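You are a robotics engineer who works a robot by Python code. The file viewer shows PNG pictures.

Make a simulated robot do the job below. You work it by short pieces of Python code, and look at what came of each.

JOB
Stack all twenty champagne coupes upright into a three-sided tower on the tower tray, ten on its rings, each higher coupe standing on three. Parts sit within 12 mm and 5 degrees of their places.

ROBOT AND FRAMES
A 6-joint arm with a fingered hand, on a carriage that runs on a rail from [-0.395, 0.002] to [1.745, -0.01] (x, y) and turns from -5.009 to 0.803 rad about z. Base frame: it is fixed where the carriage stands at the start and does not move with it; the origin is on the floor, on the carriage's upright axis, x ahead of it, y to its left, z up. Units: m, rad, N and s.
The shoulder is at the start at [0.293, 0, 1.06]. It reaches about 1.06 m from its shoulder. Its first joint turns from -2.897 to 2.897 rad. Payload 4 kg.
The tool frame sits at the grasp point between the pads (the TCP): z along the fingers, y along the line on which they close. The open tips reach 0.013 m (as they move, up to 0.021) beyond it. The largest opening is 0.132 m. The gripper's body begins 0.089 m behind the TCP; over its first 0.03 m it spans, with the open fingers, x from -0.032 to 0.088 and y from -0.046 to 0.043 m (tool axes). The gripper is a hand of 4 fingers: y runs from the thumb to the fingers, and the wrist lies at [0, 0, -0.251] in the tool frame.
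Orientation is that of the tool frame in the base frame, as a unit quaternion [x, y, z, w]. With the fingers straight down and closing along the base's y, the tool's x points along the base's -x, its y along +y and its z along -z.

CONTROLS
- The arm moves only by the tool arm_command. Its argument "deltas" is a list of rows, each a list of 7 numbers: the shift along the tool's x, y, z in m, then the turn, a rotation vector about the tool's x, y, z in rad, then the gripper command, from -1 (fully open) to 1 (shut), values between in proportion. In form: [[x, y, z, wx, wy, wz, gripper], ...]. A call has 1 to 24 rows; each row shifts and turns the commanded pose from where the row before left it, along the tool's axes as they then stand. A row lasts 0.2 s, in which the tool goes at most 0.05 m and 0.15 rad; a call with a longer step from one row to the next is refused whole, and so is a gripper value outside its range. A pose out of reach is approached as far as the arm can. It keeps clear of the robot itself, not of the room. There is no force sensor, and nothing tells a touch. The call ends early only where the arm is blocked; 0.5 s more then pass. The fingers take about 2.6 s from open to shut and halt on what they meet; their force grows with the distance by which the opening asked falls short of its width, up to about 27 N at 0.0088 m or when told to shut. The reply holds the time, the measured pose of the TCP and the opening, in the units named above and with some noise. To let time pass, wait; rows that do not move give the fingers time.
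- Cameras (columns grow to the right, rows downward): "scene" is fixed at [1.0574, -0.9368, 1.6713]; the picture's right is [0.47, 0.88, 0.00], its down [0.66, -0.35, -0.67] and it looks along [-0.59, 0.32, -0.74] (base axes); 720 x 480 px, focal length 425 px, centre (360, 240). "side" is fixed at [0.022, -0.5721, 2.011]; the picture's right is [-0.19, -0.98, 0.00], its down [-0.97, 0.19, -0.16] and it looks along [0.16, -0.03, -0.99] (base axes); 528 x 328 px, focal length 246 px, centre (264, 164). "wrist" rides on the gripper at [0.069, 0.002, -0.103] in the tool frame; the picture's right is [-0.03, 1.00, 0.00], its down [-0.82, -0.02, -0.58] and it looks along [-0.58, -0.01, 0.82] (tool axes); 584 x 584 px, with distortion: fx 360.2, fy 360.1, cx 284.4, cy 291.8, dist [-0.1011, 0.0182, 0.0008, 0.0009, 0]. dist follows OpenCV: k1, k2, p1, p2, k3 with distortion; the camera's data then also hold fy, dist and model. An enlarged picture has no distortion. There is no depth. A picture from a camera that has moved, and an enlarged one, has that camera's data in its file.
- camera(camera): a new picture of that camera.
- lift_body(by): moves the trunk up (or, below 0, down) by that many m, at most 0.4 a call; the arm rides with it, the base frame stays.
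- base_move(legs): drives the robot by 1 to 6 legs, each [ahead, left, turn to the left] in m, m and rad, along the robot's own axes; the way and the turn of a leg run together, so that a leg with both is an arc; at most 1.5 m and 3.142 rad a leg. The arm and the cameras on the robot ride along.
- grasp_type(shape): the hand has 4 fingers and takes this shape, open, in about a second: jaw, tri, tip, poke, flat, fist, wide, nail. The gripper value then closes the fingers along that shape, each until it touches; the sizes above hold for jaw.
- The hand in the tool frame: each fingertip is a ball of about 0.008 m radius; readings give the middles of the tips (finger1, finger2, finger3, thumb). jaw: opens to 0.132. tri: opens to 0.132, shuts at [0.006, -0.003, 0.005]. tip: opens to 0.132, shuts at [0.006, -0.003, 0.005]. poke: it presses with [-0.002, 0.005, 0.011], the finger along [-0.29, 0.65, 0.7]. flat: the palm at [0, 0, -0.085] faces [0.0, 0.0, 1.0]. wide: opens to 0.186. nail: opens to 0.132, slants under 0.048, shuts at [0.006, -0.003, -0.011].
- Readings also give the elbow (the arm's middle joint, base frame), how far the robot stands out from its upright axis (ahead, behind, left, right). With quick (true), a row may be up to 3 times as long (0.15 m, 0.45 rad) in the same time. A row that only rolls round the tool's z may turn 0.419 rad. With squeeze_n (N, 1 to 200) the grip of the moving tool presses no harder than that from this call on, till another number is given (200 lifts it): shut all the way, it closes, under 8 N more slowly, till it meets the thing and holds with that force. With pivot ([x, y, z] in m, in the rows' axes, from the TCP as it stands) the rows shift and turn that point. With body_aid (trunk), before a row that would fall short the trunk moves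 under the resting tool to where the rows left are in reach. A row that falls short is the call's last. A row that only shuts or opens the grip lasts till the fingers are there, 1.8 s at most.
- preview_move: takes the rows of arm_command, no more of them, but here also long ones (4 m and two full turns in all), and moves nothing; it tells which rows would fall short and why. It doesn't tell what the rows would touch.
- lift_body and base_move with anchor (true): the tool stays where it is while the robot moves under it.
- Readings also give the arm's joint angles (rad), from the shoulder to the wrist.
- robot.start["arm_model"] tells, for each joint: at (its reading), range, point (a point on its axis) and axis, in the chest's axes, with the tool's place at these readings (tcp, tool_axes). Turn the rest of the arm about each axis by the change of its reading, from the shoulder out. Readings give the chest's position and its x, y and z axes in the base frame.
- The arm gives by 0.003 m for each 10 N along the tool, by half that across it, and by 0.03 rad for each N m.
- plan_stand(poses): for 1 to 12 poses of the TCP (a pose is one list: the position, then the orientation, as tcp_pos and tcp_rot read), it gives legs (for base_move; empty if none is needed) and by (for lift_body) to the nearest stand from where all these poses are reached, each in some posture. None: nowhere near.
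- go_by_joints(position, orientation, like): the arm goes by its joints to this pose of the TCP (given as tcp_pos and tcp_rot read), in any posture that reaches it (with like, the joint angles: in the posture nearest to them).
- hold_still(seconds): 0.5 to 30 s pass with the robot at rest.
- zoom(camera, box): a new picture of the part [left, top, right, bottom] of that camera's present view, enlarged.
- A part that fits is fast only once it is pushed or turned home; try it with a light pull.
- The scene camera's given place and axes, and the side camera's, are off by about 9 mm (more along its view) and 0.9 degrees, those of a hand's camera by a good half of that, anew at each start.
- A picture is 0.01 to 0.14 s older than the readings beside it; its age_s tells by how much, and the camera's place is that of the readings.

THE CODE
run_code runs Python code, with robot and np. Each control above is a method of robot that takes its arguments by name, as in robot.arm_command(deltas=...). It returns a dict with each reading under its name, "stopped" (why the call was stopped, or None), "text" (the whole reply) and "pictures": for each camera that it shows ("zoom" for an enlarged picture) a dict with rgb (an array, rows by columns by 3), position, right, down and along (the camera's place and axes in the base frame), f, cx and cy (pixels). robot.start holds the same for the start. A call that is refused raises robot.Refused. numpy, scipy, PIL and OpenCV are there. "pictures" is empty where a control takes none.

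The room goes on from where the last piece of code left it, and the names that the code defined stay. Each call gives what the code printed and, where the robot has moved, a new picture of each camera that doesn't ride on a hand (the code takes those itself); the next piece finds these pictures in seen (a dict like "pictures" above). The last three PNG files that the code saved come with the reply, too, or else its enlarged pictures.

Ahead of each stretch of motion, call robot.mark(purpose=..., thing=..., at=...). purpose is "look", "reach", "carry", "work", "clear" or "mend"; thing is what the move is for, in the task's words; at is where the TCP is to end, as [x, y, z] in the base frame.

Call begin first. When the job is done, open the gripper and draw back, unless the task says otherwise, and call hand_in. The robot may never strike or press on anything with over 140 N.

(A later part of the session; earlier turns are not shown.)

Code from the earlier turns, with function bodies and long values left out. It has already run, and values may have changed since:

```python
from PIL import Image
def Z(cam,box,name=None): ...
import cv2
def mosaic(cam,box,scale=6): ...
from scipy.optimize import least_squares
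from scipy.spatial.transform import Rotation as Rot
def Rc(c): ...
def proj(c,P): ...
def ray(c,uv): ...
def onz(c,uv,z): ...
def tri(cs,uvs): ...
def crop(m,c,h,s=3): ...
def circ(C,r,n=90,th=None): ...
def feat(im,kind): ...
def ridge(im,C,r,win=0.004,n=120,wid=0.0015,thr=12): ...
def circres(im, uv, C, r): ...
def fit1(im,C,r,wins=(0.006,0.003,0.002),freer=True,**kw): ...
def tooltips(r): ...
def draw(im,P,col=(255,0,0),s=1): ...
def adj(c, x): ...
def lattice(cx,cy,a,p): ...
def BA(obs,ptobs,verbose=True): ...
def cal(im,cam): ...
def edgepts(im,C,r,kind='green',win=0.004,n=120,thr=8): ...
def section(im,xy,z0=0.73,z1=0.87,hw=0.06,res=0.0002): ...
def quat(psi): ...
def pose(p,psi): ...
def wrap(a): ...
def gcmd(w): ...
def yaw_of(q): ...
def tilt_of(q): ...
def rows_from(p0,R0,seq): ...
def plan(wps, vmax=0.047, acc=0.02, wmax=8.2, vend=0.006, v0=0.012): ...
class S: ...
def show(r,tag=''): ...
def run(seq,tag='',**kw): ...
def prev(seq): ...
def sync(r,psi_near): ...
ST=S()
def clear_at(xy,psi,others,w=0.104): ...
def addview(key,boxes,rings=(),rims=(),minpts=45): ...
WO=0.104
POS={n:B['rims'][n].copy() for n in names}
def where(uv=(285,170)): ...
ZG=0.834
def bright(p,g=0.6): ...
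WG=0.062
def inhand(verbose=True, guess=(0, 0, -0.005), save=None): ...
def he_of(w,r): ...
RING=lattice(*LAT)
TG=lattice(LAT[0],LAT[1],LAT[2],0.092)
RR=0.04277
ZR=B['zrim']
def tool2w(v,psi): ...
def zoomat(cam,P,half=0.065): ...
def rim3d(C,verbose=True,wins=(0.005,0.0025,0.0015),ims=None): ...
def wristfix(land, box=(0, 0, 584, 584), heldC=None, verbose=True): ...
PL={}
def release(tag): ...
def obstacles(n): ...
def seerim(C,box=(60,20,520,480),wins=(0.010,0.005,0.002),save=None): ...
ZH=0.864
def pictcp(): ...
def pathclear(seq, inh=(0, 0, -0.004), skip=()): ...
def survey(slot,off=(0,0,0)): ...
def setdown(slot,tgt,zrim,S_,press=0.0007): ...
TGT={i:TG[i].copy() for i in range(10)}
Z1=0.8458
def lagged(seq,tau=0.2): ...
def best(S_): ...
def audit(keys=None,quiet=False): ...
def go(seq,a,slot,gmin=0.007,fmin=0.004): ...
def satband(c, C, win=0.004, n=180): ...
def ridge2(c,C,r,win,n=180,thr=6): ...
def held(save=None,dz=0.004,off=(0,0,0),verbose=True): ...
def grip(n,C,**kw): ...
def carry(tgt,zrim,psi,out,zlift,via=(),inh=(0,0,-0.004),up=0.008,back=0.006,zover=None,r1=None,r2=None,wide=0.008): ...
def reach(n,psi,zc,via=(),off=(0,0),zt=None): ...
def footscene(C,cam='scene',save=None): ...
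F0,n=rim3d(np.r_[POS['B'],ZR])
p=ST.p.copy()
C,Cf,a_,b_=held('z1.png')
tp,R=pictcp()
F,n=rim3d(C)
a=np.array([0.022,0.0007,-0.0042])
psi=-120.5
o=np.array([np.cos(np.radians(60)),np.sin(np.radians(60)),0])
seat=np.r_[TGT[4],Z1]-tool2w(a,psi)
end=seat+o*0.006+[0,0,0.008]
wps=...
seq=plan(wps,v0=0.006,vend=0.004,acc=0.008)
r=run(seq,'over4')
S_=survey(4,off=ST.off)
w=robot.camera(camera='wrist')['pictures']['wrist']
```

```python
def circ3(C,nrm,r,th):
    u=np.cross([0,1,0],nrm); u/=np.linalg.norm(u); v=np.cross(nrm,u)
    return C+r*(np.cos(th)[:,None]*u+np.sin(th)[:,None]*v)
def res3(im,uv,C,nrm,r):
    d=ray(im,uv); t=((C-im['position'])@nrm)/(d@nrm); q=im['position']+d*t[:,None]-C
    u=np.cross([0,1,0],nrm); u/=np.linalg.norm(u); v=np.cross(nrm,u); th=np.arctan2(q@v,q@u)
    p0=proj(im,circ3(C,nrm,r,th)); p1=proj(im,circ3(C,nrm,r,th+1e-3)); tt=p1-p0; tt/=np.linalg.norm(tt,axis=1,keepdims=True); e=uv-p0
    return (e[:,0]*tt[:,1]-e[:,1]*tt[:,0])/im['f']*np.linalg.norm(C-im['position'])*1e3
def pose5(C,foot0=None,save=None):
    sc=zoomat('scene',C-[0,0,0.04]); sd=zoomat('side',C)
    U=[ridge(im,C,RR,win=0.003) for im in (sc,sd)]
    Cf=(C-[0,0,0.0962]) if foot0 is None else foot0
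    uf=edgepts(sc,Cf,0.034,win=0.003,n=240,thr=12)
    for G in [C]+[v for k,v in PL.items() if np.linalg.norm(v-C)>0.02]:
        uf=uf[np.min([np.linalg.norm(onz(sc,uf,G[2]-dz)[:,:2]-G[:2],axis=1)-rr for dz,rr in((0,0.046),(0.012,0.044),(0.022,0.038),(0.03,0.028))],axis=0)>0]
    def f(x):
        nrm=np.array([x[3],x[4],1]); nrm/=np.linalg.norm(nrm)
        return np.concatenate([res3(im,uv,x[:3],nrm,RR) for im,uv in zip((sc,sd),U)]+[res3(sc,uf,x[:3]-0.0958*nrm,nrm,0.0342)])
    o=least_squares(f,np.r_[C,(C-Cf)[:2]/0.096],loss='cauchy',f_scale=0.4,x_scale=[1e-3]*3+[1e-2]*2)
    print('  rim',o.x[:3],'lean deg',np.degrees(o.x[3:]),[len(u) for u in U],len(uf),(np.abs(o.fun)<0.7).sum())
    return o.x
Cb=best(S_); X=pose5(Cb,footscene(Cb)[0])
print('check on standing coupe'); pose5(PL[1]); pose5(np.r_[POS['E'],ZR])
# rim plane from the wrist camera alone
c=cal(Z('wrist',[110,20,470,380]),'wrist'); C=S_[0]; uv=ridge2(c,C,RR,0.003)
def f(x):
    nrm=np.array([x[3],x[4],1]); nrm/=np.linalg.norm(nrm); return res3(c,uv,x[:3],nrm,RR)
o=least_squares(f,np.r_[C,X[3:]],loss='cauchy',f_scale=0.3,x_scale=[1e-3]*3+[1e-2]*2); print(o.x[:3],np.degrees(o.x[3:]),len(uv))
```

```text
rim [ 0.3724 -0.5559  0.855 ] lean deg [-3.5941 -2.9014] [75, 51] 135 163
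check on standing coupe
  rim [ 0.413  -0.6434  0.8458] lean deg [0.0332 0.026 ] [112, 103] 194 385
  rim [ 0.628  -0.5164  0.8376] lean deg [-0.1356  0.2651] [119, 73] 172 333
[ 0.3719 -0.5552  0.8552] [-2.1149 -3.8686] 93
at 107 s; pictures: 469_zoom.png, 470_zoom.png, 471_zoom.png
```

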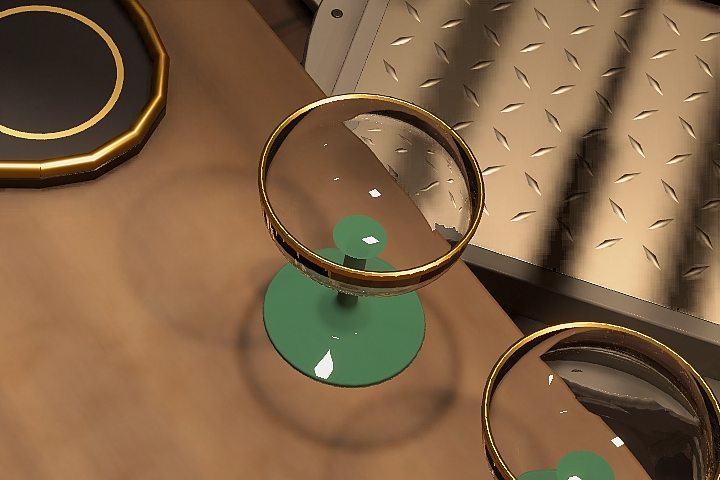

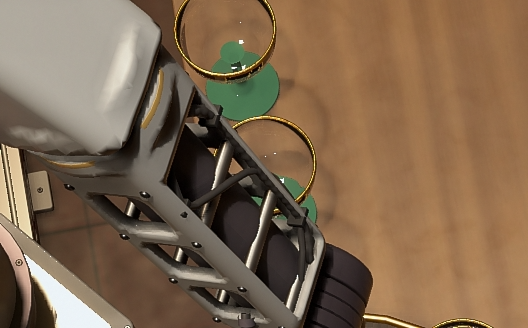

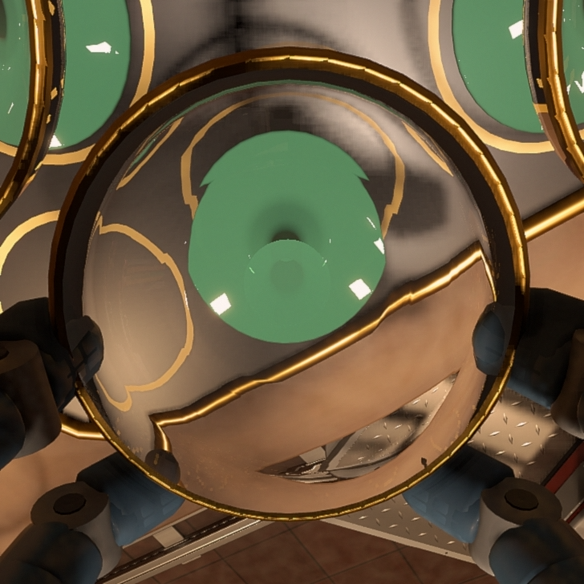

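```python
def runR(poses,tag):
    rows=[];p=ST.p;R=ST.R
    for q,R2,w in poses:
        d=R.inv().apply(q-p); rv=(R.inv()*R2).as_rotvec(); assert np.linalg.norm(d)<=0.05 and np.linalg.norm(rv)<=0.15
        rows.append([*map(float,d),*map(float,rv),gcmd(w)]); p=q;R=R2
    t=robot.preview_move(deltas=rows)['text']; assert t.startswith('every row'),t
    r=robot.arm_command(deltas=rows); ST.p=np.array(p);ST.R=R;ST.w=w;ST.r=r; show(r,tag); assert not r['stopped']; return r
Cn=np.array([0.3721,-0.5556,0.8552]); o60=np.array([0.5,0.866,0]); goal=np.r_[TGT[4],Z1-0.0007]-0.0008*o60
ax=np.cross([0,0,1],o60)   # turns the top outward
p0,R0=ST.p.copy(),ST.R; poses=[]
for fr,fl,dz in ((0.4,0.4,0.0078),(0.85,0.85,0.0055),(1,1,0.003),(1,1,0.0012),(1,1,0)):
    Q=Rot.from_rotvec(ax*np.radians(5.0)*fr); c_=np.r_[Cn[:2]+(goal-Cn)[:2]*fl,goal[2]+dz]
    poses.append((c_+Q.apply(p0-Cn),Q*R0,WG))
r=runR(poses,'set4'); print(r['fingertips'])
X=pose5(goal+[0,0,0.0007]); print('rim from target mm',(X[:3]-np.r_[TGT[4],Z1])*1e3)
w=robot.camera(camera='wrist')['pictures']['wrist']; Image.fromarray(bright(w,0.75)).save('z1.png')
s=zoomat('scene',goal-[0,0,0.04]); Image.fromarray(bright(s,0.75)).save('z2.png')
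```

```text
set4 t 108.4 err mm [ 1.1 -0.5  1.2] yaw 0.05 tilt [-2.63 -4.4 ] w 0.0701 q [1.141, 0.363, 0.0, 2.513, -0.028, 0.176, 1.655] chest [0.539, -0.2324, 1.0596] stopped None
[[0.0185, 0.0455, 0.0048], [-0.0182, 0.0347, 0.0049], [-0.0183, -0.0354, 0.0055], [0.0184, -0.0491, 0.0051]]
  rim [ 0.3678 -0.5618  0.8461] lean deg [-1.0436  0.4992] [86, 55] 122 227
rim from target mm [-0.2721 -2.049   0.2816]
at 108 s; pictures: scene, side, z1.png, z2.png
```

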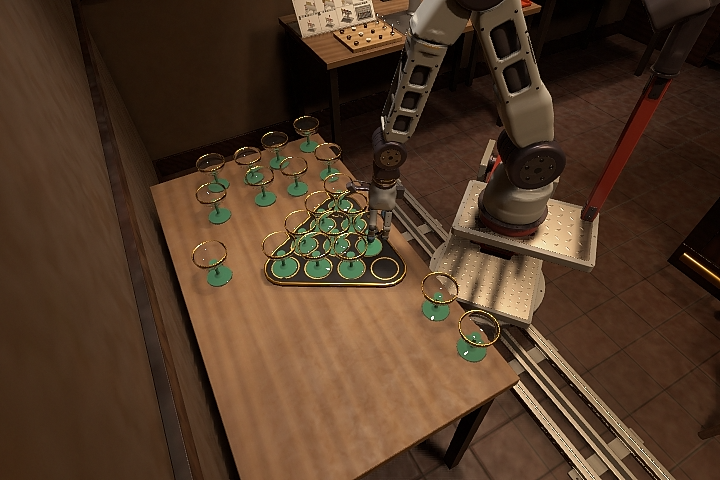

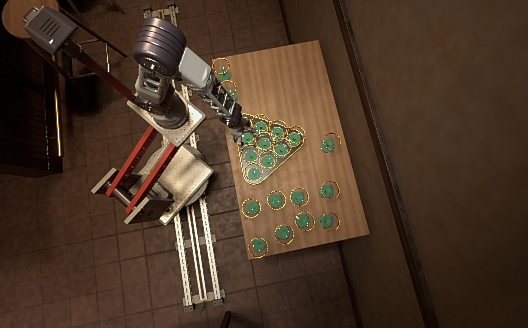

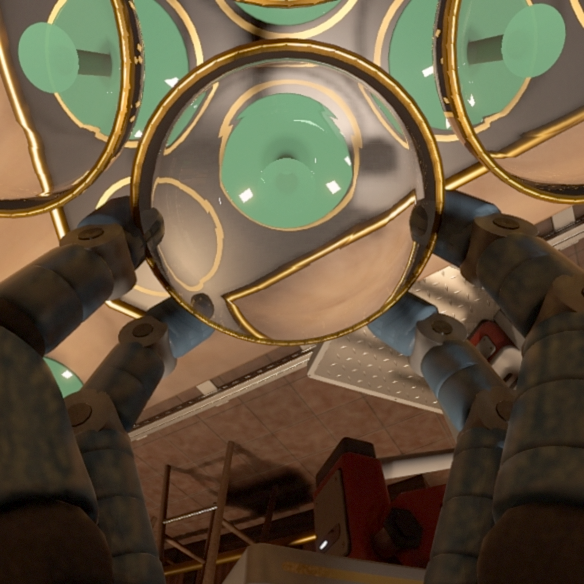

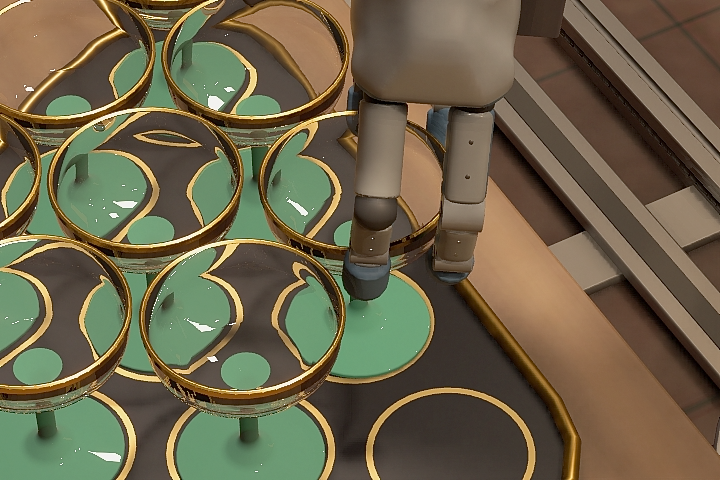

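```python
PL[4]=np.r_[X[:2],Z1]; ST.off=(0,0,0)
robot.mark(purpose='clear',thing='champagne coupe',at=list(map(float,ST.p+0.012*o60+[0,0,0.014])))
p0,R0=ST.p.copy(),ST.R; Rv=quat(np.radians(ST.psi)); dv=(Rv*R0.inv()).as_rotvec()
poses=[(p0,R0,0.093)]+[(p0+o60*b+[0,0,z],Rot.from_rotvec(dv*f)*R0,w_) for b,z,f,w_ in((0.004,0,0.4,0.093),(0.009,0.003,0.8,0.095),(0.012,0.014,1,0.099))]
r=runR(poses,'rel4'); print(r['fingertips']); audit([4,7,5,1])
w=robot.camera(camera='wrist')['pictures']['wrist']; Image.fromarray(bright(w,0.75)).save('z2.png')
C,k=reach('A',-120,0.892,via=[([0.56,-0.60,0.895],-120,0.1)]); audit()
```

```text
rel4 t 110.8 err mm [1.9 0.4 0.8] yaw -0.17 tilt [-0.1  -0.06] w 0.0973 q [1.143, 0.333, 0.0, 2.482, -0.007, 0.323, 1.634] chest [0.539, -0.2325, 1.0596] stopped None
[[0.0177, 0.0569, 0.0051], [-0.0181, 0.0559, 0.0065], [-0.0181, -0.0574, 0.0051], [0.0177, -0.0568, 0.0051]]
  4: moved [ 0.2  0.1 -0.1] tgt [-0.1 -1.9] [62, 50]
  7: moved [ 0.  0. -0.] tgt [-0.9 -0.7] [116, 111]
  5: moved [0.1 0.  0. ] tgt [-1.3 -0.9] [119, 116]
  1: moved [ 0.1 -0.   0.1] tgt [ 0.5 -0.1] [109, 103]
clearance mm 18
  rows 12 coupe gap mm 1000.0 None finger gap mm 3.8 4
  rows 18 coupe gap mm 1000.0 None finger gap mm 3.8 4
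overA t 113.5 err mm [ 1.1 -0.5  0.6] yaw 0.16 tilt [-0.17  0.3 ] w 0.1026 q [-0.009, 0.325, 0.0, 2.428, 0.0, 0.394, 2.768] chest [0.5389, -0.2324, 1.0596] stopped None
  seen [ 0.7567 -0.5052  0.8391] 155 off mm [-1.1  1.   1.3]
  3: moved [-0. -0. -0.] tgt [-0.5  0. ] [112, 116]
  2: moved [0. 0. 0.] tgt [0.2 0.4] [114, 117]
  6: moved [0. 0. 0.] tgt [-1.4  0.2] [112, 116]
  5: moved [-0.1 -0.   0. ] tgt [-1.3 -0.9] [119, 116]
  8: moved [0. 0. 0.] tgt [-0.1 -0.2] [111, 115]
  7: moved [-0. -0. -0.] tgt [-0.9 -0.7] [119, 110]
  9: moved [-0. -0. -0.] tgt [-0.7  0.2] [99, 99]
  1: moved [-0.   0.1 -0.1] tgt [ 0.5 -0. ] [118, 115]
  4: moved [ 0.  -0.   0.2] tgt [-0.  -1.9] [118, 116]
at 114 s; pictures: scene, side, z2.png, z1.png
```

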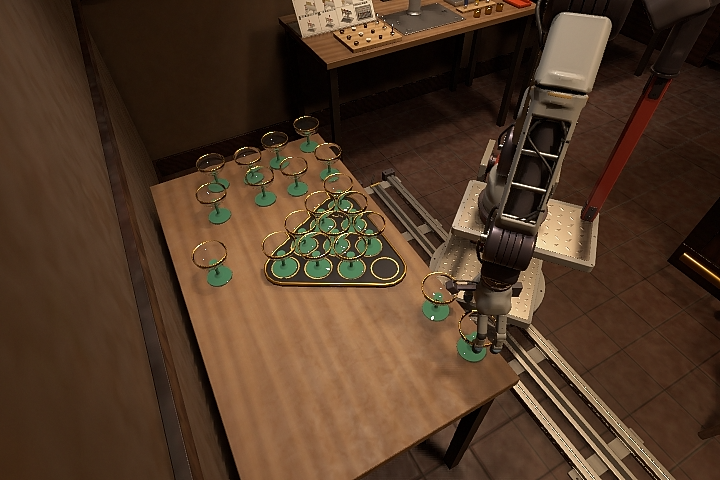

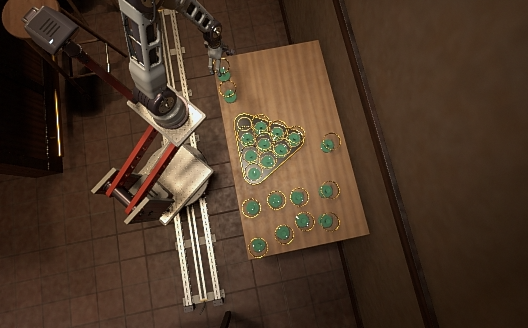

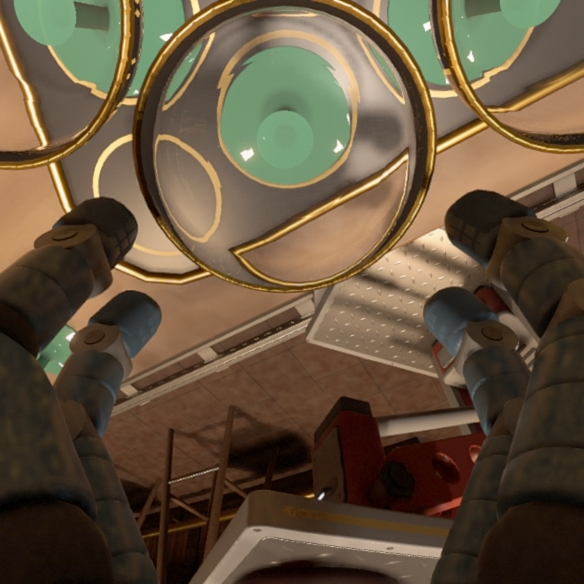

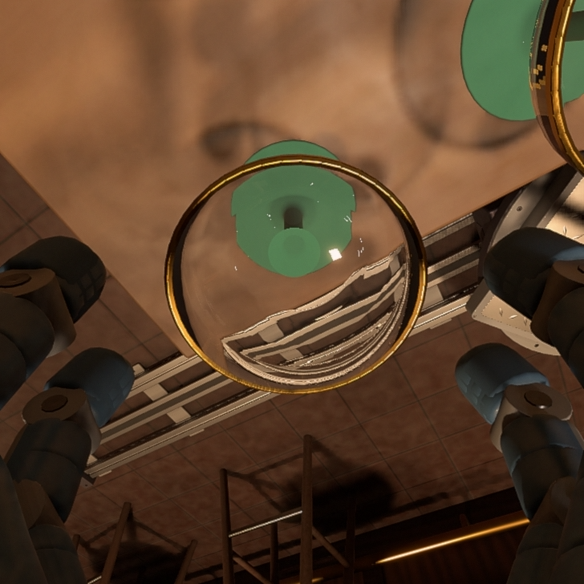

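```python
a=grip('A',C)
TGT[0]=TG[0]+[0.0013,0.0]
seq=carry(TGT[0],Z1,-150,30,0.875,inh=a,via=[([0.735,-0.645,0.878],-122,0.06),([0.575,-0.645,0.878],-138,0.06)],wide=0.008); S_=go(seq,a,0)
```

```text
true-cmd mm [ 0.6 -1.9  2.5]
gripA t 116.0 err mm [3.1 0.4 0.4] yaw 0.16 tilt [-0.02  0.26] w 0.0733 q [-0.009, 0.403, 0.0, 2.447, 0.007, 0.293, 2.763] chest [0.539, -0.2324, 1.0595] stopped None
   [[0.0173, 0.0404, 0.0045], [-0.018, 0.0416, 0.0051], [-0.0178, -0.0451, 0.005], [0.0184, -0.0477, 0.0052]]
  in hand mm [ 0.3 -0.4 -3.9] foot [ 0.1 -0.7 92.4]
  rows 13 coupe gap mm 9.8 4 finger gap mm 12.7 4
  rows 19 coupe gap mm 12.0 1 finger gap mm 14.3 4
over0 t 119.0 err mm [ 1.  -0.2  0.1] yaw -0.09 tilt [0.05 0.25] w 0.0729 q [0.888, 0.342, 0.0, 2.478, 0.002, 0.325, 2.396] chest [0.539, -0.2324, 1.0595] stopped None
  in hand mm [ 0.6 -0.7 -4.4] foot-rim mm [0.5 0.3] true-cmd [-0.4  0.7  0.5]
  pose shift mm [ 0.7 -2.3  0.5] [0, 0, 0, 42, 44, 50] 87
  wrist [ 0.4645 -0.5598  0.8548] fixed-up [ 0.4652 -0.5622  0.8553] fixed cams [ 0.4653 -0.5617  0.8542] [59, 35]
  target [ 0.4599 -0.5631]
at 119 s; pictures: scene, side, z1.png
```

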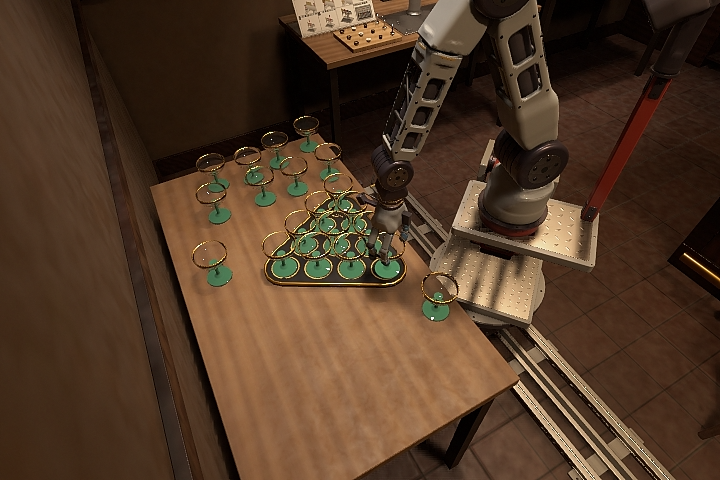

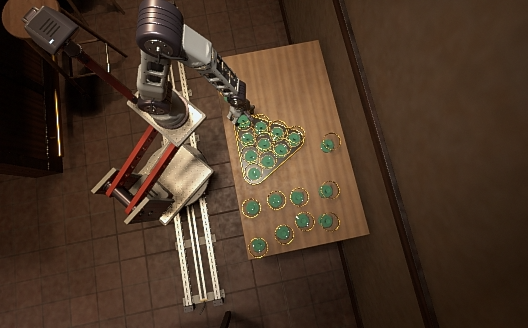

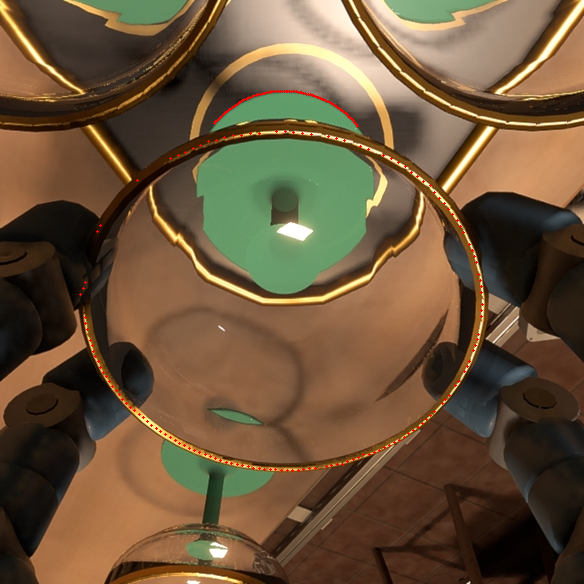

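```python
setdown(0,TGT[0]+[0.0005,0],Z1,S_); release('rel0')
xy=POS['E']; p=ST.p
robot.mark(purpose='reach',thing='champagne coupe',at=[*map(float,xy),ZG])
seq=plan([(p,ST.psi,WO,0,1),([p[0],p[1],0.90],ST.psi,WO,0.03,0.03),([0.55,-0.555,0.935],-115,WO,0.04,1),([*xy,0.94],-85,WO,0,1)])
pathclear(seq,None); pathclear(lagged(seq),None); t=prev(seq); print(t); assert t.startswith('every row')
run(seq,'aboveE'); audit()
```

```text
move mm [-4.9 -1.3 -9.5]
set0 t 119.9 err mm [ 2.3 -0.6  1.4] yaw -0.09 tilt [0.05 0.25] w 0.0729 q [0.899, 0.368, 0.0, 2.477, -0.002, 0.3, 2.388] chest [0.539, -0.2324, 1.0596] stopped None
  seated: wrist [1.1 0.8 0.3] fixed [0.7 0.4 0. ] [56, 39] foot-rim [0.3 0.1]
rel0 t 121.6 err mm [ 2.4 -0.9  1.5] yaw -0.09 tilt [0.05 0.25] w 0.1045 q [0.899, 0.368, 0.0, 2.477, -0.002, 0.3, 2.389] chest [0.539, -0.2324, 1.0595] stopped None
  rows 11 coupe gap mm 1000.0 None finger gap mm 5.9 0
  rows 17 coupe gap mm 1000.0 None finger gap mm 6.0 0
every row is in reach
fingertips at the last pose, as now bent (base frame): [[0.572, -0.54, 0.935], [0.568, -0.504, 0.935], [0.688, -0.494, 0.935], [0.691, -0.53, 0.935]]
aboveE t 124.1 err mm [ 0.9 -1.2  0.4] yaw -0.06 tilt [0.08 0.08] w 0.1045 q [0.36, 0.038, 0.0, 2.512, 0.0, 0.592, 1.791] chest [0.5389, -0.2325, 1.0595] stopped None
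  3: moved [0. 0. 0.] tgt [-0.5  0. ] [114, 116]
  2: moved [-0.  0.  0.] tgt [0.2 0.4] [117, 119]
  6: moved [-0. -0. -0.] tgt [-1.4  0.2] [113, 119]
  5: moved [-0.  0. -0.] tgt [-1.3 -0.9] [119, 116]
  8: moved [ 0. -0.  0.] tgt [-0.1 -0.3] [111, 115]
  7: moved [ 0.  0. -0.] tgt [-0.9 -0.7] [116, 110]
  9: moved [-0. -0.  0.] tgt [-0.7  0.2] [102, 99]
  1: moved [-0. -0.  0.] tgt [ 0.5 -0.1] [118, 116]
  4: moved [ 0.  0. -0.] tgt [-0.  -1.9] [119, 117]
  0: moved [ 0.7 -0.1 -0.1] tgt [ 1.2 -0.1] [115, 118]
at 124 s; pictures: scene, side, 551_zoom.png, 552_zoom.png, 553_zoom.png
```

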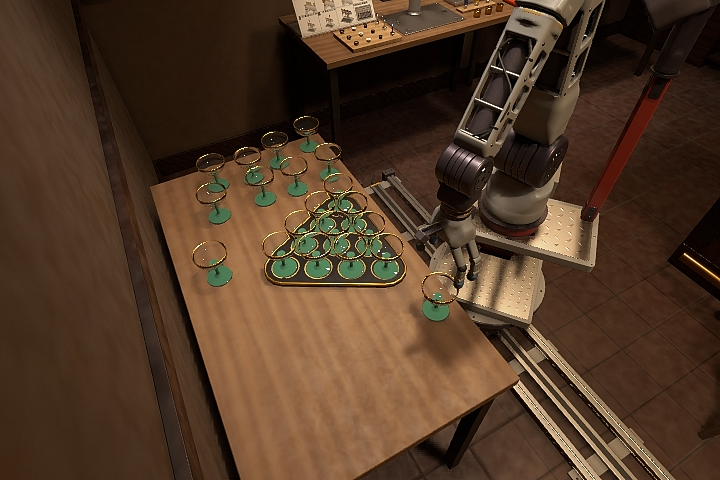

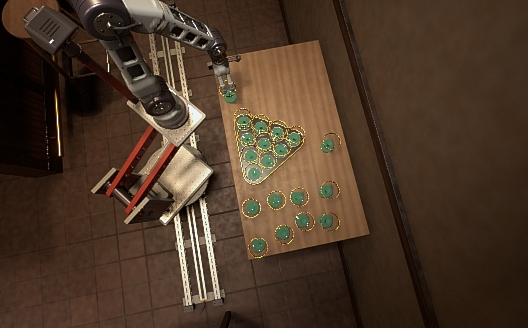

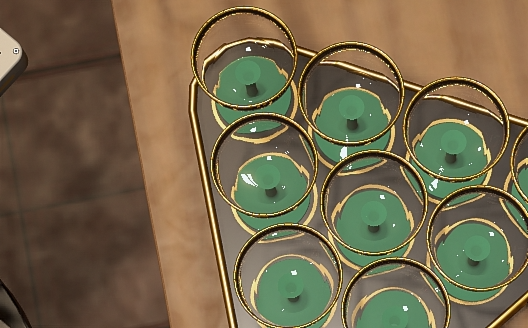

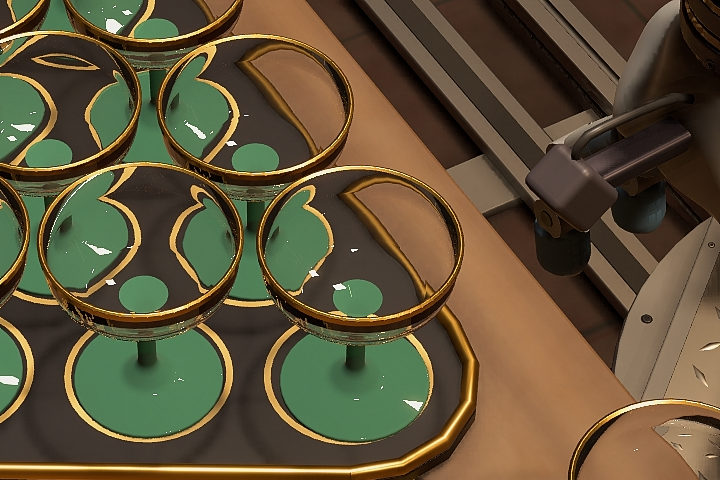

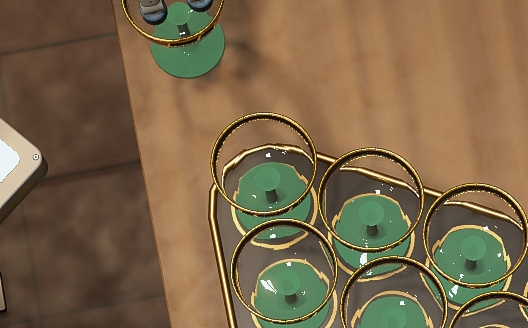

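```python
h=-0.906+0.0056
r=robot.base_move(legs=[[-0.32*np.cos(h),0.32*np.sin(h),0]],anchor=True); print(r['text'])
tp,R=pictcp(); print('pic tcp',tp,'was',ST.p)
```

```text
time_s: 131.1
tcp_pos: [0.6315, -0.5169, 0.9407]
tcp_rot: [0.736, -0.677, 0.0, -0.001]
width: 0.1045
shape: jaw
fingertips: [[0.0182, 0.0598, 0.0061], [-0.0183, 0.0592, 0.0059], [-0.0181, -0.0592, 0.0059], [0.0178, -0.0609, 0.0057]]
joint angles: [-0.291, 0.415, 0.0, 1.948, 0.005, 0.778, 2.442]
elbow: [0.3915, -0.3482, 1.4316]
trunk travel left (down, up): [-0.375, 0.253]
robot x, y, heading: [0.0401, 0.0029, -0.902]
stands out: [1.308, 0.517, 1.594, 0.602]
chest position: [0.2214, -0.2306, 1.0601]
chest axes: [[0.619, -0.7854, 0.0], [0.7854, 0.619, 0.0], [0.0, 0.0, 1.0]]
pic tcp [ 0.6305 -0.5184  0.9405] was [ 0.628  -0.5164  0.94  ]
at 131 s; pictures: scene, side
```

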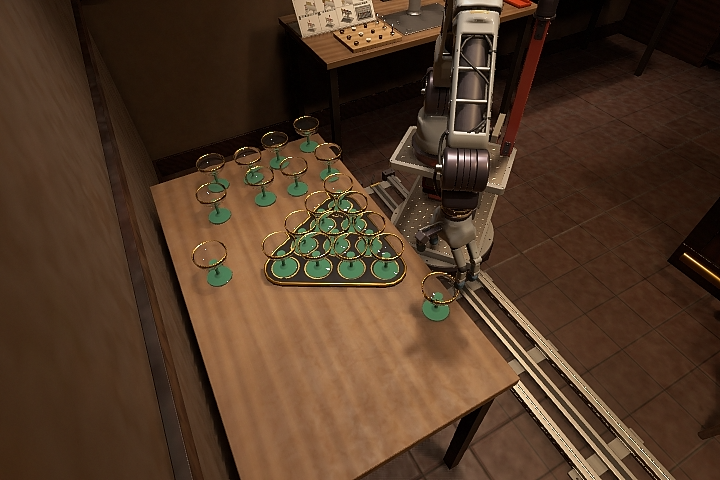

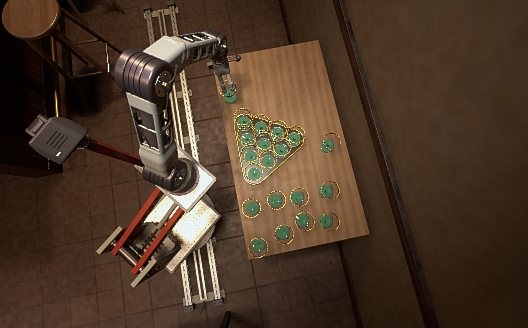

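```python
ST.p=np.array([0.630,-0.517,0.940]); ST.psi=-85.15; ST.R=quat(np.radians(ST.psi)); ST.r=r
xy=POS['E']
run(plan([(ST.p,ST.psi,WO,0,1),([*xy,ZH],-85,WO,0,0.035)],vend=0.01),'overE')
C,k=seerim([*xy,ZR],save='z1.png'); print(C,k,(C-[*xy,ZR])*1e3)
SUP={10:(3,2,6),11:(2,1,5),12:(6,5,8),13:(1,0,4),14:(5,4,7),15:(8,7,9),16:(10,11,12),17:(11,13,14),18:(12,14,15),19:(16,17,18)}
for s_ in range(10,16): TGT[s_]=np.mean([PL[k][:2] for k in SUP[s_]],0)
for i in range(10,16): print(i,TGT[i],[ (j,round(1e3*(np.linalg.norm(TGT[i]-TGT[j])-0.088),1)) for j in range(10,16) if j!=i and np.linalg.norm(TGT[i]-TGT[j])<0.1],'from ring lattice',np.round((TGT[i]-RING[list(SUP[i])].mean(0))*1e3,1))
```

```text
overE t 132.1 err mm [ 1.5 -0.2  0.7] yaw -0.22 tilt [0.07 0.25] w 0.1045 q [-0.29, 0.541, 0.0, 1.998, 0.007, 0.604, 2.44] chest [0.2213, -0.2306, 1.0602] stopped None
[ 0.6254 -0.514   0.838 ] 137 [-2.6233  2.4355  0.2186]
10 [ 0.3184 -0.7476] [(11, np.float64(3.7)), (12, np.float64(3.8))] from ring lattice [-0.6 -1.1]
11 [ 0.3656 -0.669 ] [(10, np.float64(3.7)), (12, np.float64(5.1)), (13, np.float64(5.2)), (14, np.float64(4.4))] from ring lattice [ 0.5 -0.8]
12 [ 0.2725 -0.6681] [(10, np.float64(3.8)), (11, np.float64(5.1)), (14, np.float64(4.3)), (15, np.float64(4.2))] from ring lattice [-1.7 -0.6]
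13 [ 0.414  -0.5894] [(11, np.float64(5.2)), (14, np.float64(6.2))] from ring lattice [2.8 0.6]
14 [ 0.3198 -0.5888] [(11, np.float64(4.4)), (12, np.float64(4.3)), (13, np.float64(6.2)), (15, np.float64(4.8))] from ring lattice [-0.6  0.3]
15 [ 0.2269 -0.588 ] [(12, np.float64(4.2)), (14, np.float64(4.8))] from ring lattice [-2.6  0.4]
at 132 s; pictures: scene, side, z1.png
```

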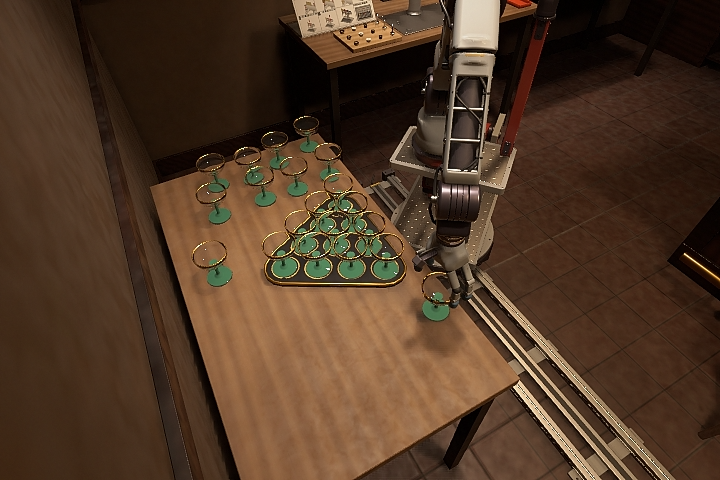

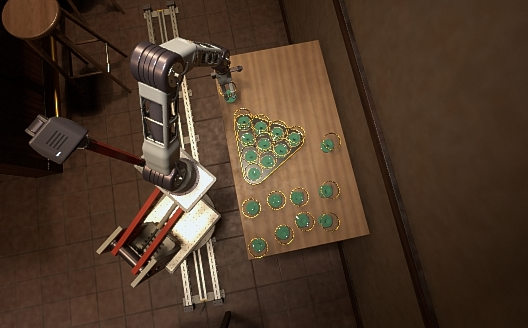

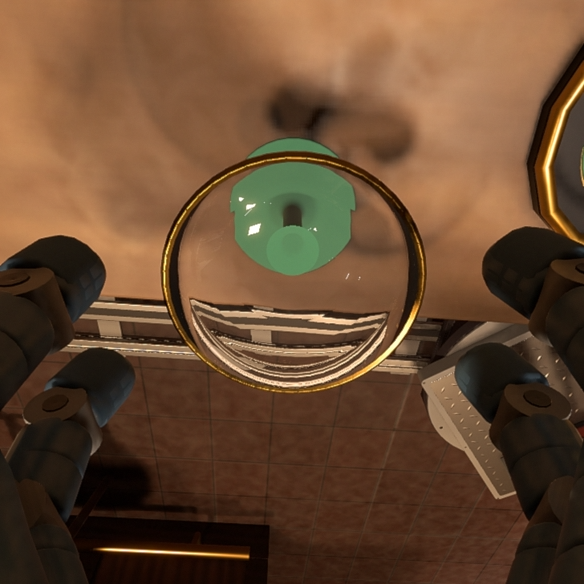

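```python
H=0.098; Z2=Z1+H
TGT[13]+=[-0.001,0]; TGT[10]+=[0.0003,-0.0005]
a=grip('E',C)
seq=carry(TGT[13],Z2,-75,0,0.968,inh=a,back=0.002,wide=0.004); S_=go(seq,a,13,gmin=0.005)
s=zoomat('scene',S_[1]-[0,0,0.06]); Image.fromarray(bright(s,0.8)).save('z2.png')
```

```text
true-cmd mm [-0.8  1.6  1.1]
gripE t 134.2 err mm [ 2.1 -0.3  1.7] yaw -0.22 tilt [0.08 0.08] w 0.0731 q [-0.29, 0.595, 0.0, 2.012, 0.007, 0.534, 2.438] chest [0.2213, -0.2306, 1.0601] stopped None
   [[0.0178, 0.0423, 0.0055], [-0.0185, 0.041, 0.005], [-0.0182, -0.0451, 0.0045], [0.0182, -0.046, 0.0059]]
  in hand mm [ 0.6  0.3 -3.8] foot [ 0.4  0.9 92.4]
  rows 11 coupe gap mm 8.0 4 finger gap mm 66.0 0
  rows 17 coupe gap mm 9.4 4 finger gap mm 66.0 0
over13 t 136.8 err mm [ 1.1 -0.4 -0. ] yaw -0.05 tilt [0.12 0.34] w 0.0731 q [0.173, 0.234, 0.0, 2.215, 0.007, 0.698, 1.799] chest [0.2213, -0.2306, 1.0601] stopped None
  in hand mm [ 0.4  0.1 -3.9] foot-rim mm [-0.4  0.3] true-cmd [-0.2  0.2 -0.5]
  pose shift mm [1.3 0.4 0.5] [101, 66, 0, 39] 203
  wrist [ 0.415  -0.589   0.9514] fixed-up [ 0.4162 -0.5886  0.9519] fixed cams [ 0.4165 -0.5882  0.9521] [35, 39]
  target [ 0.413  -0.5894]
at 137 s; pictures: scene, side, z1.png, z2.png
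```

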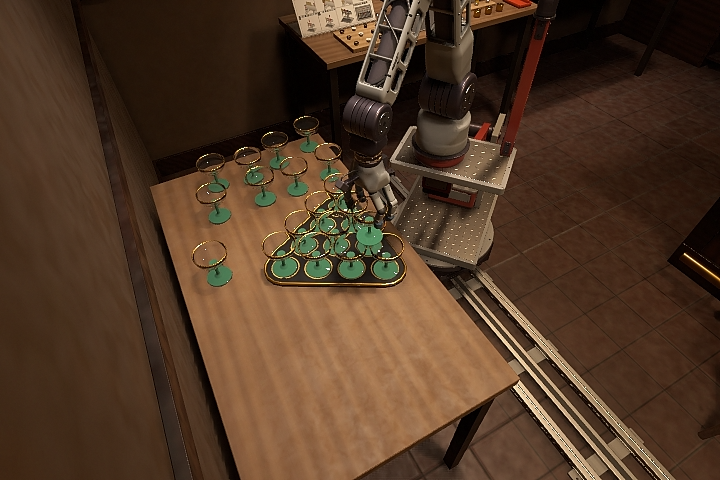

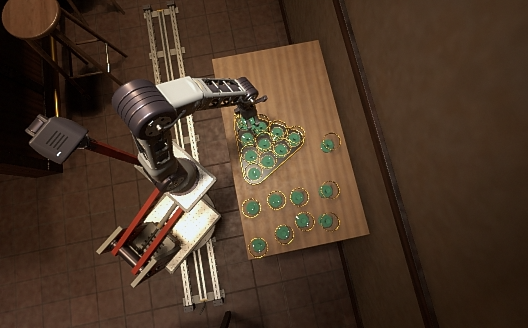

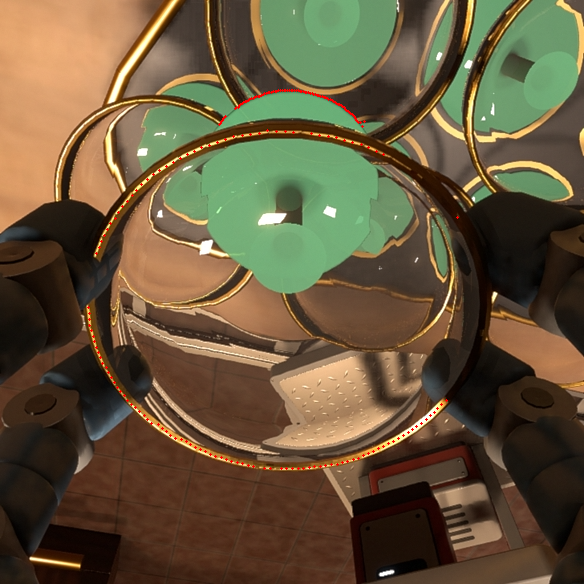

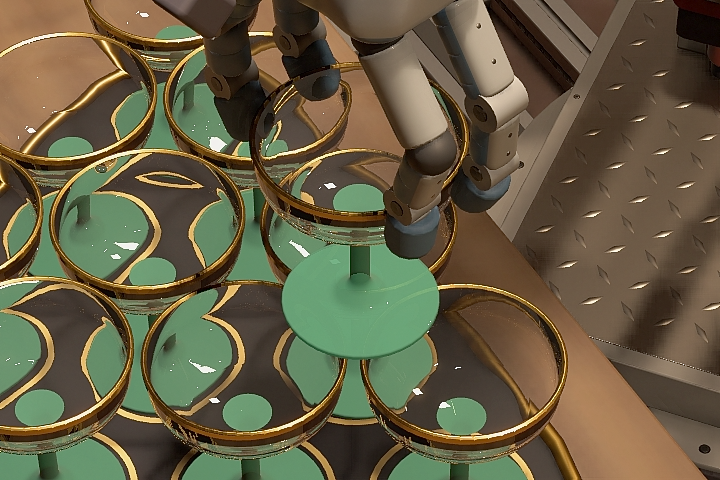

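```python
C,F,n=setdown(13,TGT[13],Z2,S_,press=0.0003)
tp,R=pictcp(); print('in hand',R.T@(C-tp)*1e3); X=pose5(F)
audit([0,1,4])
s=zoomat('scene',F-[0,0,0.08]); Image.fromarray(cv2.resize(bright(s,0.8)[120:400,160:580],None,fx=2.5,fy=2.5,interpolation=cv2.INTER_CUBIC)).save('z2.png')
```

```text
move mm [-3.4 -1.  -8.5]
set13 t 137.6 err mm [-0.5  0.6 -0.3] yaw -0.05 tilt [0.03 0.41] w 0.073 q [0.18, 0.248, 0.0, 2.224, 0.005, 0.674, 1.792] chest [0.2213, -0.2305, 1.0602] stopped None
  seated: wrist [-1.1 -0.7 -0.7] fixed [ 0.2 -0.   0.4] [41, 34] foot-rim [-0.2 -0. ]
in hand [ 0.3105 -0.0297 -3.7092]
  rim [ 0.4131 -0.5894  0.9419] lean deg [-0.8847 -3.3852] [88, 50] 2 97
  0: moved [ 0.2 -0.   0.1] tgt [ 1.4 -0.2] [94, 39]
  1: moved [ 0.1 -0.1  0.3] tgt [ 0.6 -0.1] [66, 63]
  4: moved [0.2 0.  0.2] tgt [ 0.1 -1.9] [55, 77]
at 138 s; pictures: scene, side, z2.png
```

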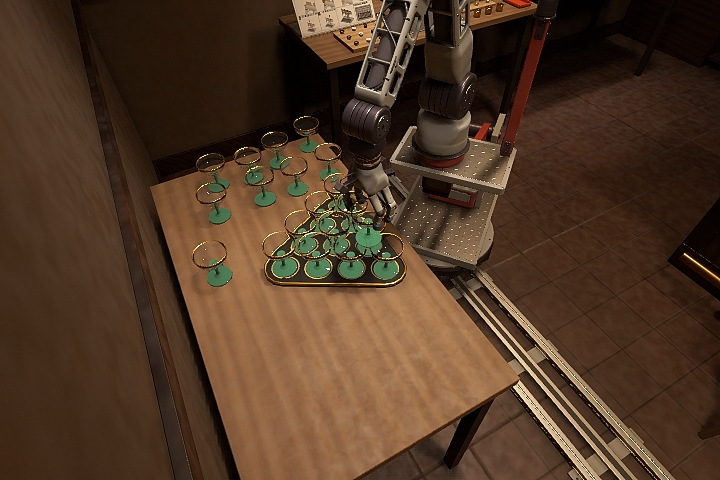

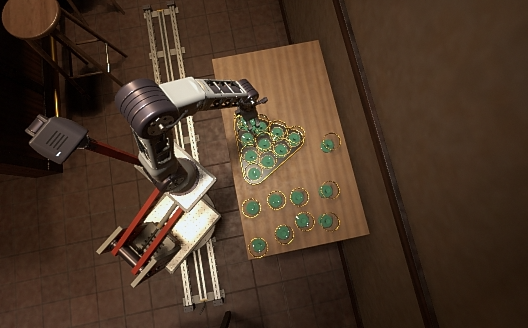

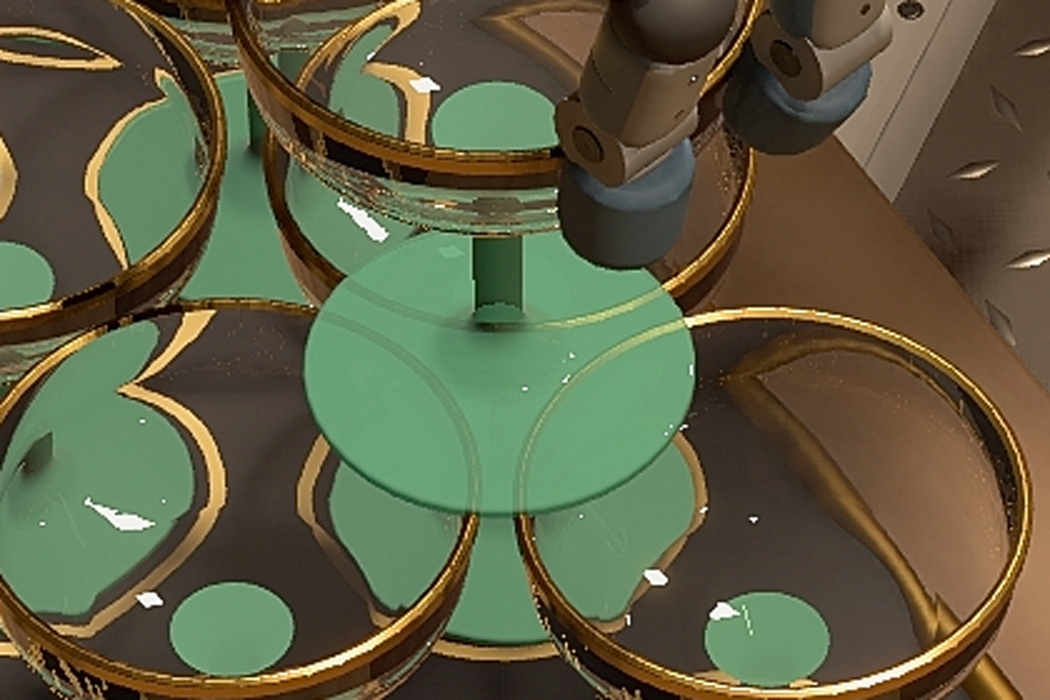

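```python
release('rel13')
C,k=reach('K',-128,0.988,zt=0.93); audit()
print(PL[13])
for n in 'MNOPQRST': print(n,[(p,int(1e3*clear_at(POS[n],p,obstacles(n)))) for p in range(-180,0,15)])
```

```text
rel13 t 139.2 err mm [-0.4  0.4 -0.2] yaw -0.05 tilt [0.05 0.25] w 0.1041 q [0.18, 0.248, 0.0, 2.224, 0.005, 0.674, 1.792] chest [0.2213, -0.2306, 1.0601] stopped None
clearance mm 99
  rows 13 coupe gap mm 1000.0 None finger gap mm 7.0 13
  rows 19 coupe gap mm 1000.0 None finger gap mm 6.3 13
overK t 142.2 err mm [ 1.1  1.6 -1.9] yaw 0.31 tilt [0.26 0.25] w 0.1043 q [0.628, 1.025, 0.0, 1.007, 0.007, 1.112, 2.267] chest [0.2213, -0.2306, 1.0602] stopped None
  seen [ 0.2512 -0.967   0.8375] 163 off mm [ 0.1 -0.4 -0.3]
  3: moved [-0.  -0.1  0. ] tgt [-0.5 -0.1] [120, 23]
  2: moved [-0. -0.  0.] tgt [0.2 0.4] [118, 5]
  6: moved [ 0.2 -0.1  0.2] tgt [-1.2  0.1] [88, 41]
  5: moved [ 0. -0.  0.] tgt [-1.3 -1. ] [120, 12]
  8: moved [0.1 0.  0.1] tgt [-0.1 -0.2] [63, 85]
  7: moved [0.2 0.2 0. ] tgt [-0.7 -0.5] [76, 30]
  9: moved [0.2 0.1 0.3] tgt [-0.5  0.3] [59, 120]
  1: moved [ 0.1 -0.1  0. ] tgt [ 0.7 -0.2] [94, 19]
  4: moved [-0.  -0.1  0. ] tgt [ 0.1 -2. ] [101, 8]
  0: moved [-0.1  0.  -0.1] tgt [ 1.3 -0.2] [109, 73]
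  13: moved [-0.3  0.2 -0.3] tgt [-0.3  0.2] [120, 71]
[ 0.4127 -0.5892  0.9435]
M [(-180, 37), (-165, 33), (-150, 36), (-135, 33), (-120, 30), (-105, 34), (-90, 30), (-75, 33), (-60, 42), (-45, 46), (-30, 36), (-15, 33)]
N [(-180, -4), (-165, -7), (-150, 0), (-135, 11), (-120, 1), (-105, -2), (-90, 3), (-75, -2), (-60, 1), (-45, 3), (-30, -5), (-15, -6)]
O [(-180, -4), (-165, -7), (-150, 0), (-135, 11), (-120, 27), (-105, 43), (-90, 47), (-75, 34), (-60, 18), (-45, 3), (-30, -5), (-15, -6)]
P [(-180, 9), (-165, 7), (-150, 8), (-135, 16), (-120, 29), (-105, 45), (-90, 53), (-75, 56), (-60, 40), (-45, 25), (-30, 13), (-15, 7)]
Q [(-180, 0), (-165, 2), (-150, 12), (-135, 26), (-120, 30), (-105, 34), (-90, 30), (-75, 31), (-60, 16), (-45, 4), (-30, 0), (-15, 4)]
R [(-180, -3), (-165, 0), (-150, -2), (-135, -2), (-120, 1), (-105, -2), (-90, 3), (-75, -2), (-60, 1), (-45, 4), (-30, 0), (-15, 2)]
S [(-180, -3), (-165, 0), (-150, -2), (-135, -2), (-120, 7), (-105, 21), (-90, 37), (-75, 43), (-60, 46), (-45, 30), (-30, 15), (-15, 2)]
T [(-180, 16), (-165, 20), (-150, 16), (-135, 19), (-120, 30), (-105, 44), (-90, 60), (-75, 64), (-60, 57), (-45, 41), (-30, 28), (-15, 18)]
at 142 s; pictures: scene, side, z1.png
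```

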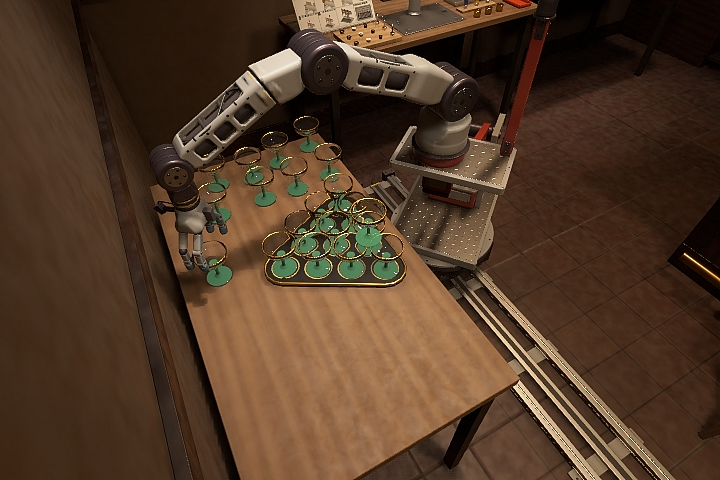

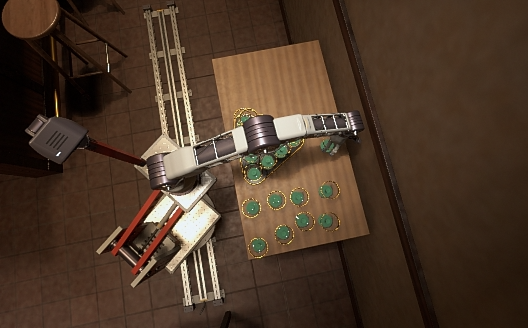

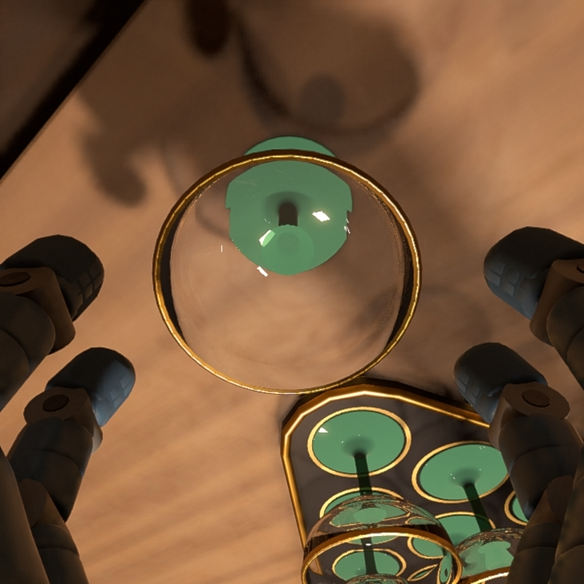

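```python
H=0.0977; Z2=Z1+H
a=grip('K',C)
seq=carry(TGT[11],Z2,-120,240,0.972,inh=a,r1=0.06,zover=0.968,wide=0.012); S_=go(seq,a,11,gmin=0.005)
```

```text
true-cmd mm [-0.2 -0.4 -1.3]
gripK t 144.2 err mm [ 0.2 -0.1 -0.8] yaw 0.36 tilt [0.31 0.15] w 0.0741 q [0.628, 1.058, 0.0, 1.019, 0.005, 1.066, 2.265] chest [0.2213, -0.2306, 1.0601] stopped None
   [[0.0179, 0.0415, 0.0049], [-0.0181, 0.0423, 0.0049], [-0.0178, -0.0442, 0.0051], [0.0183, -0.0465, 0.0061]]
  in hand mm [ 0.   0.2 -3.3] foot [ 0.8  0.7 92.9]
  rows 12 coupe gap mm 7.5 1 finger gap mm 39.6 13
  rows 18 coupe gap mm 9.3 1 finger gap mm 42.4 13
over11 t 147.0 err mm [0.7 0.6 0.4] yaw 0.0 tilt [0.14 0.21] w 0.0721 q [0.36, 0.342, 0.0, 2.044, 0.005, 0.757, 2.4] chest [0.2213, -0.2307, 1.0601] stopped None
  in hand mm [ 0.3 -0.1 -3.7] foot-rim mm [-0.6 -0.6] true-cmd [ 1.2 -0.6 -0. ]
  pose shift mm [-0.5 -0.4 -0.3] [119, 61, 63, 42, 0, 12] 255
  wrist [ 0.364  -0.6752  0.9519] fixed-up [ 0.3635 -0.6756  0.9516] fixed cams [ 0.3604 -0.6747  0.9489] [30, 30]
  target [ 0.3656 -0.669 ]
at 147 s; pictures: scene, side, z1.png
```

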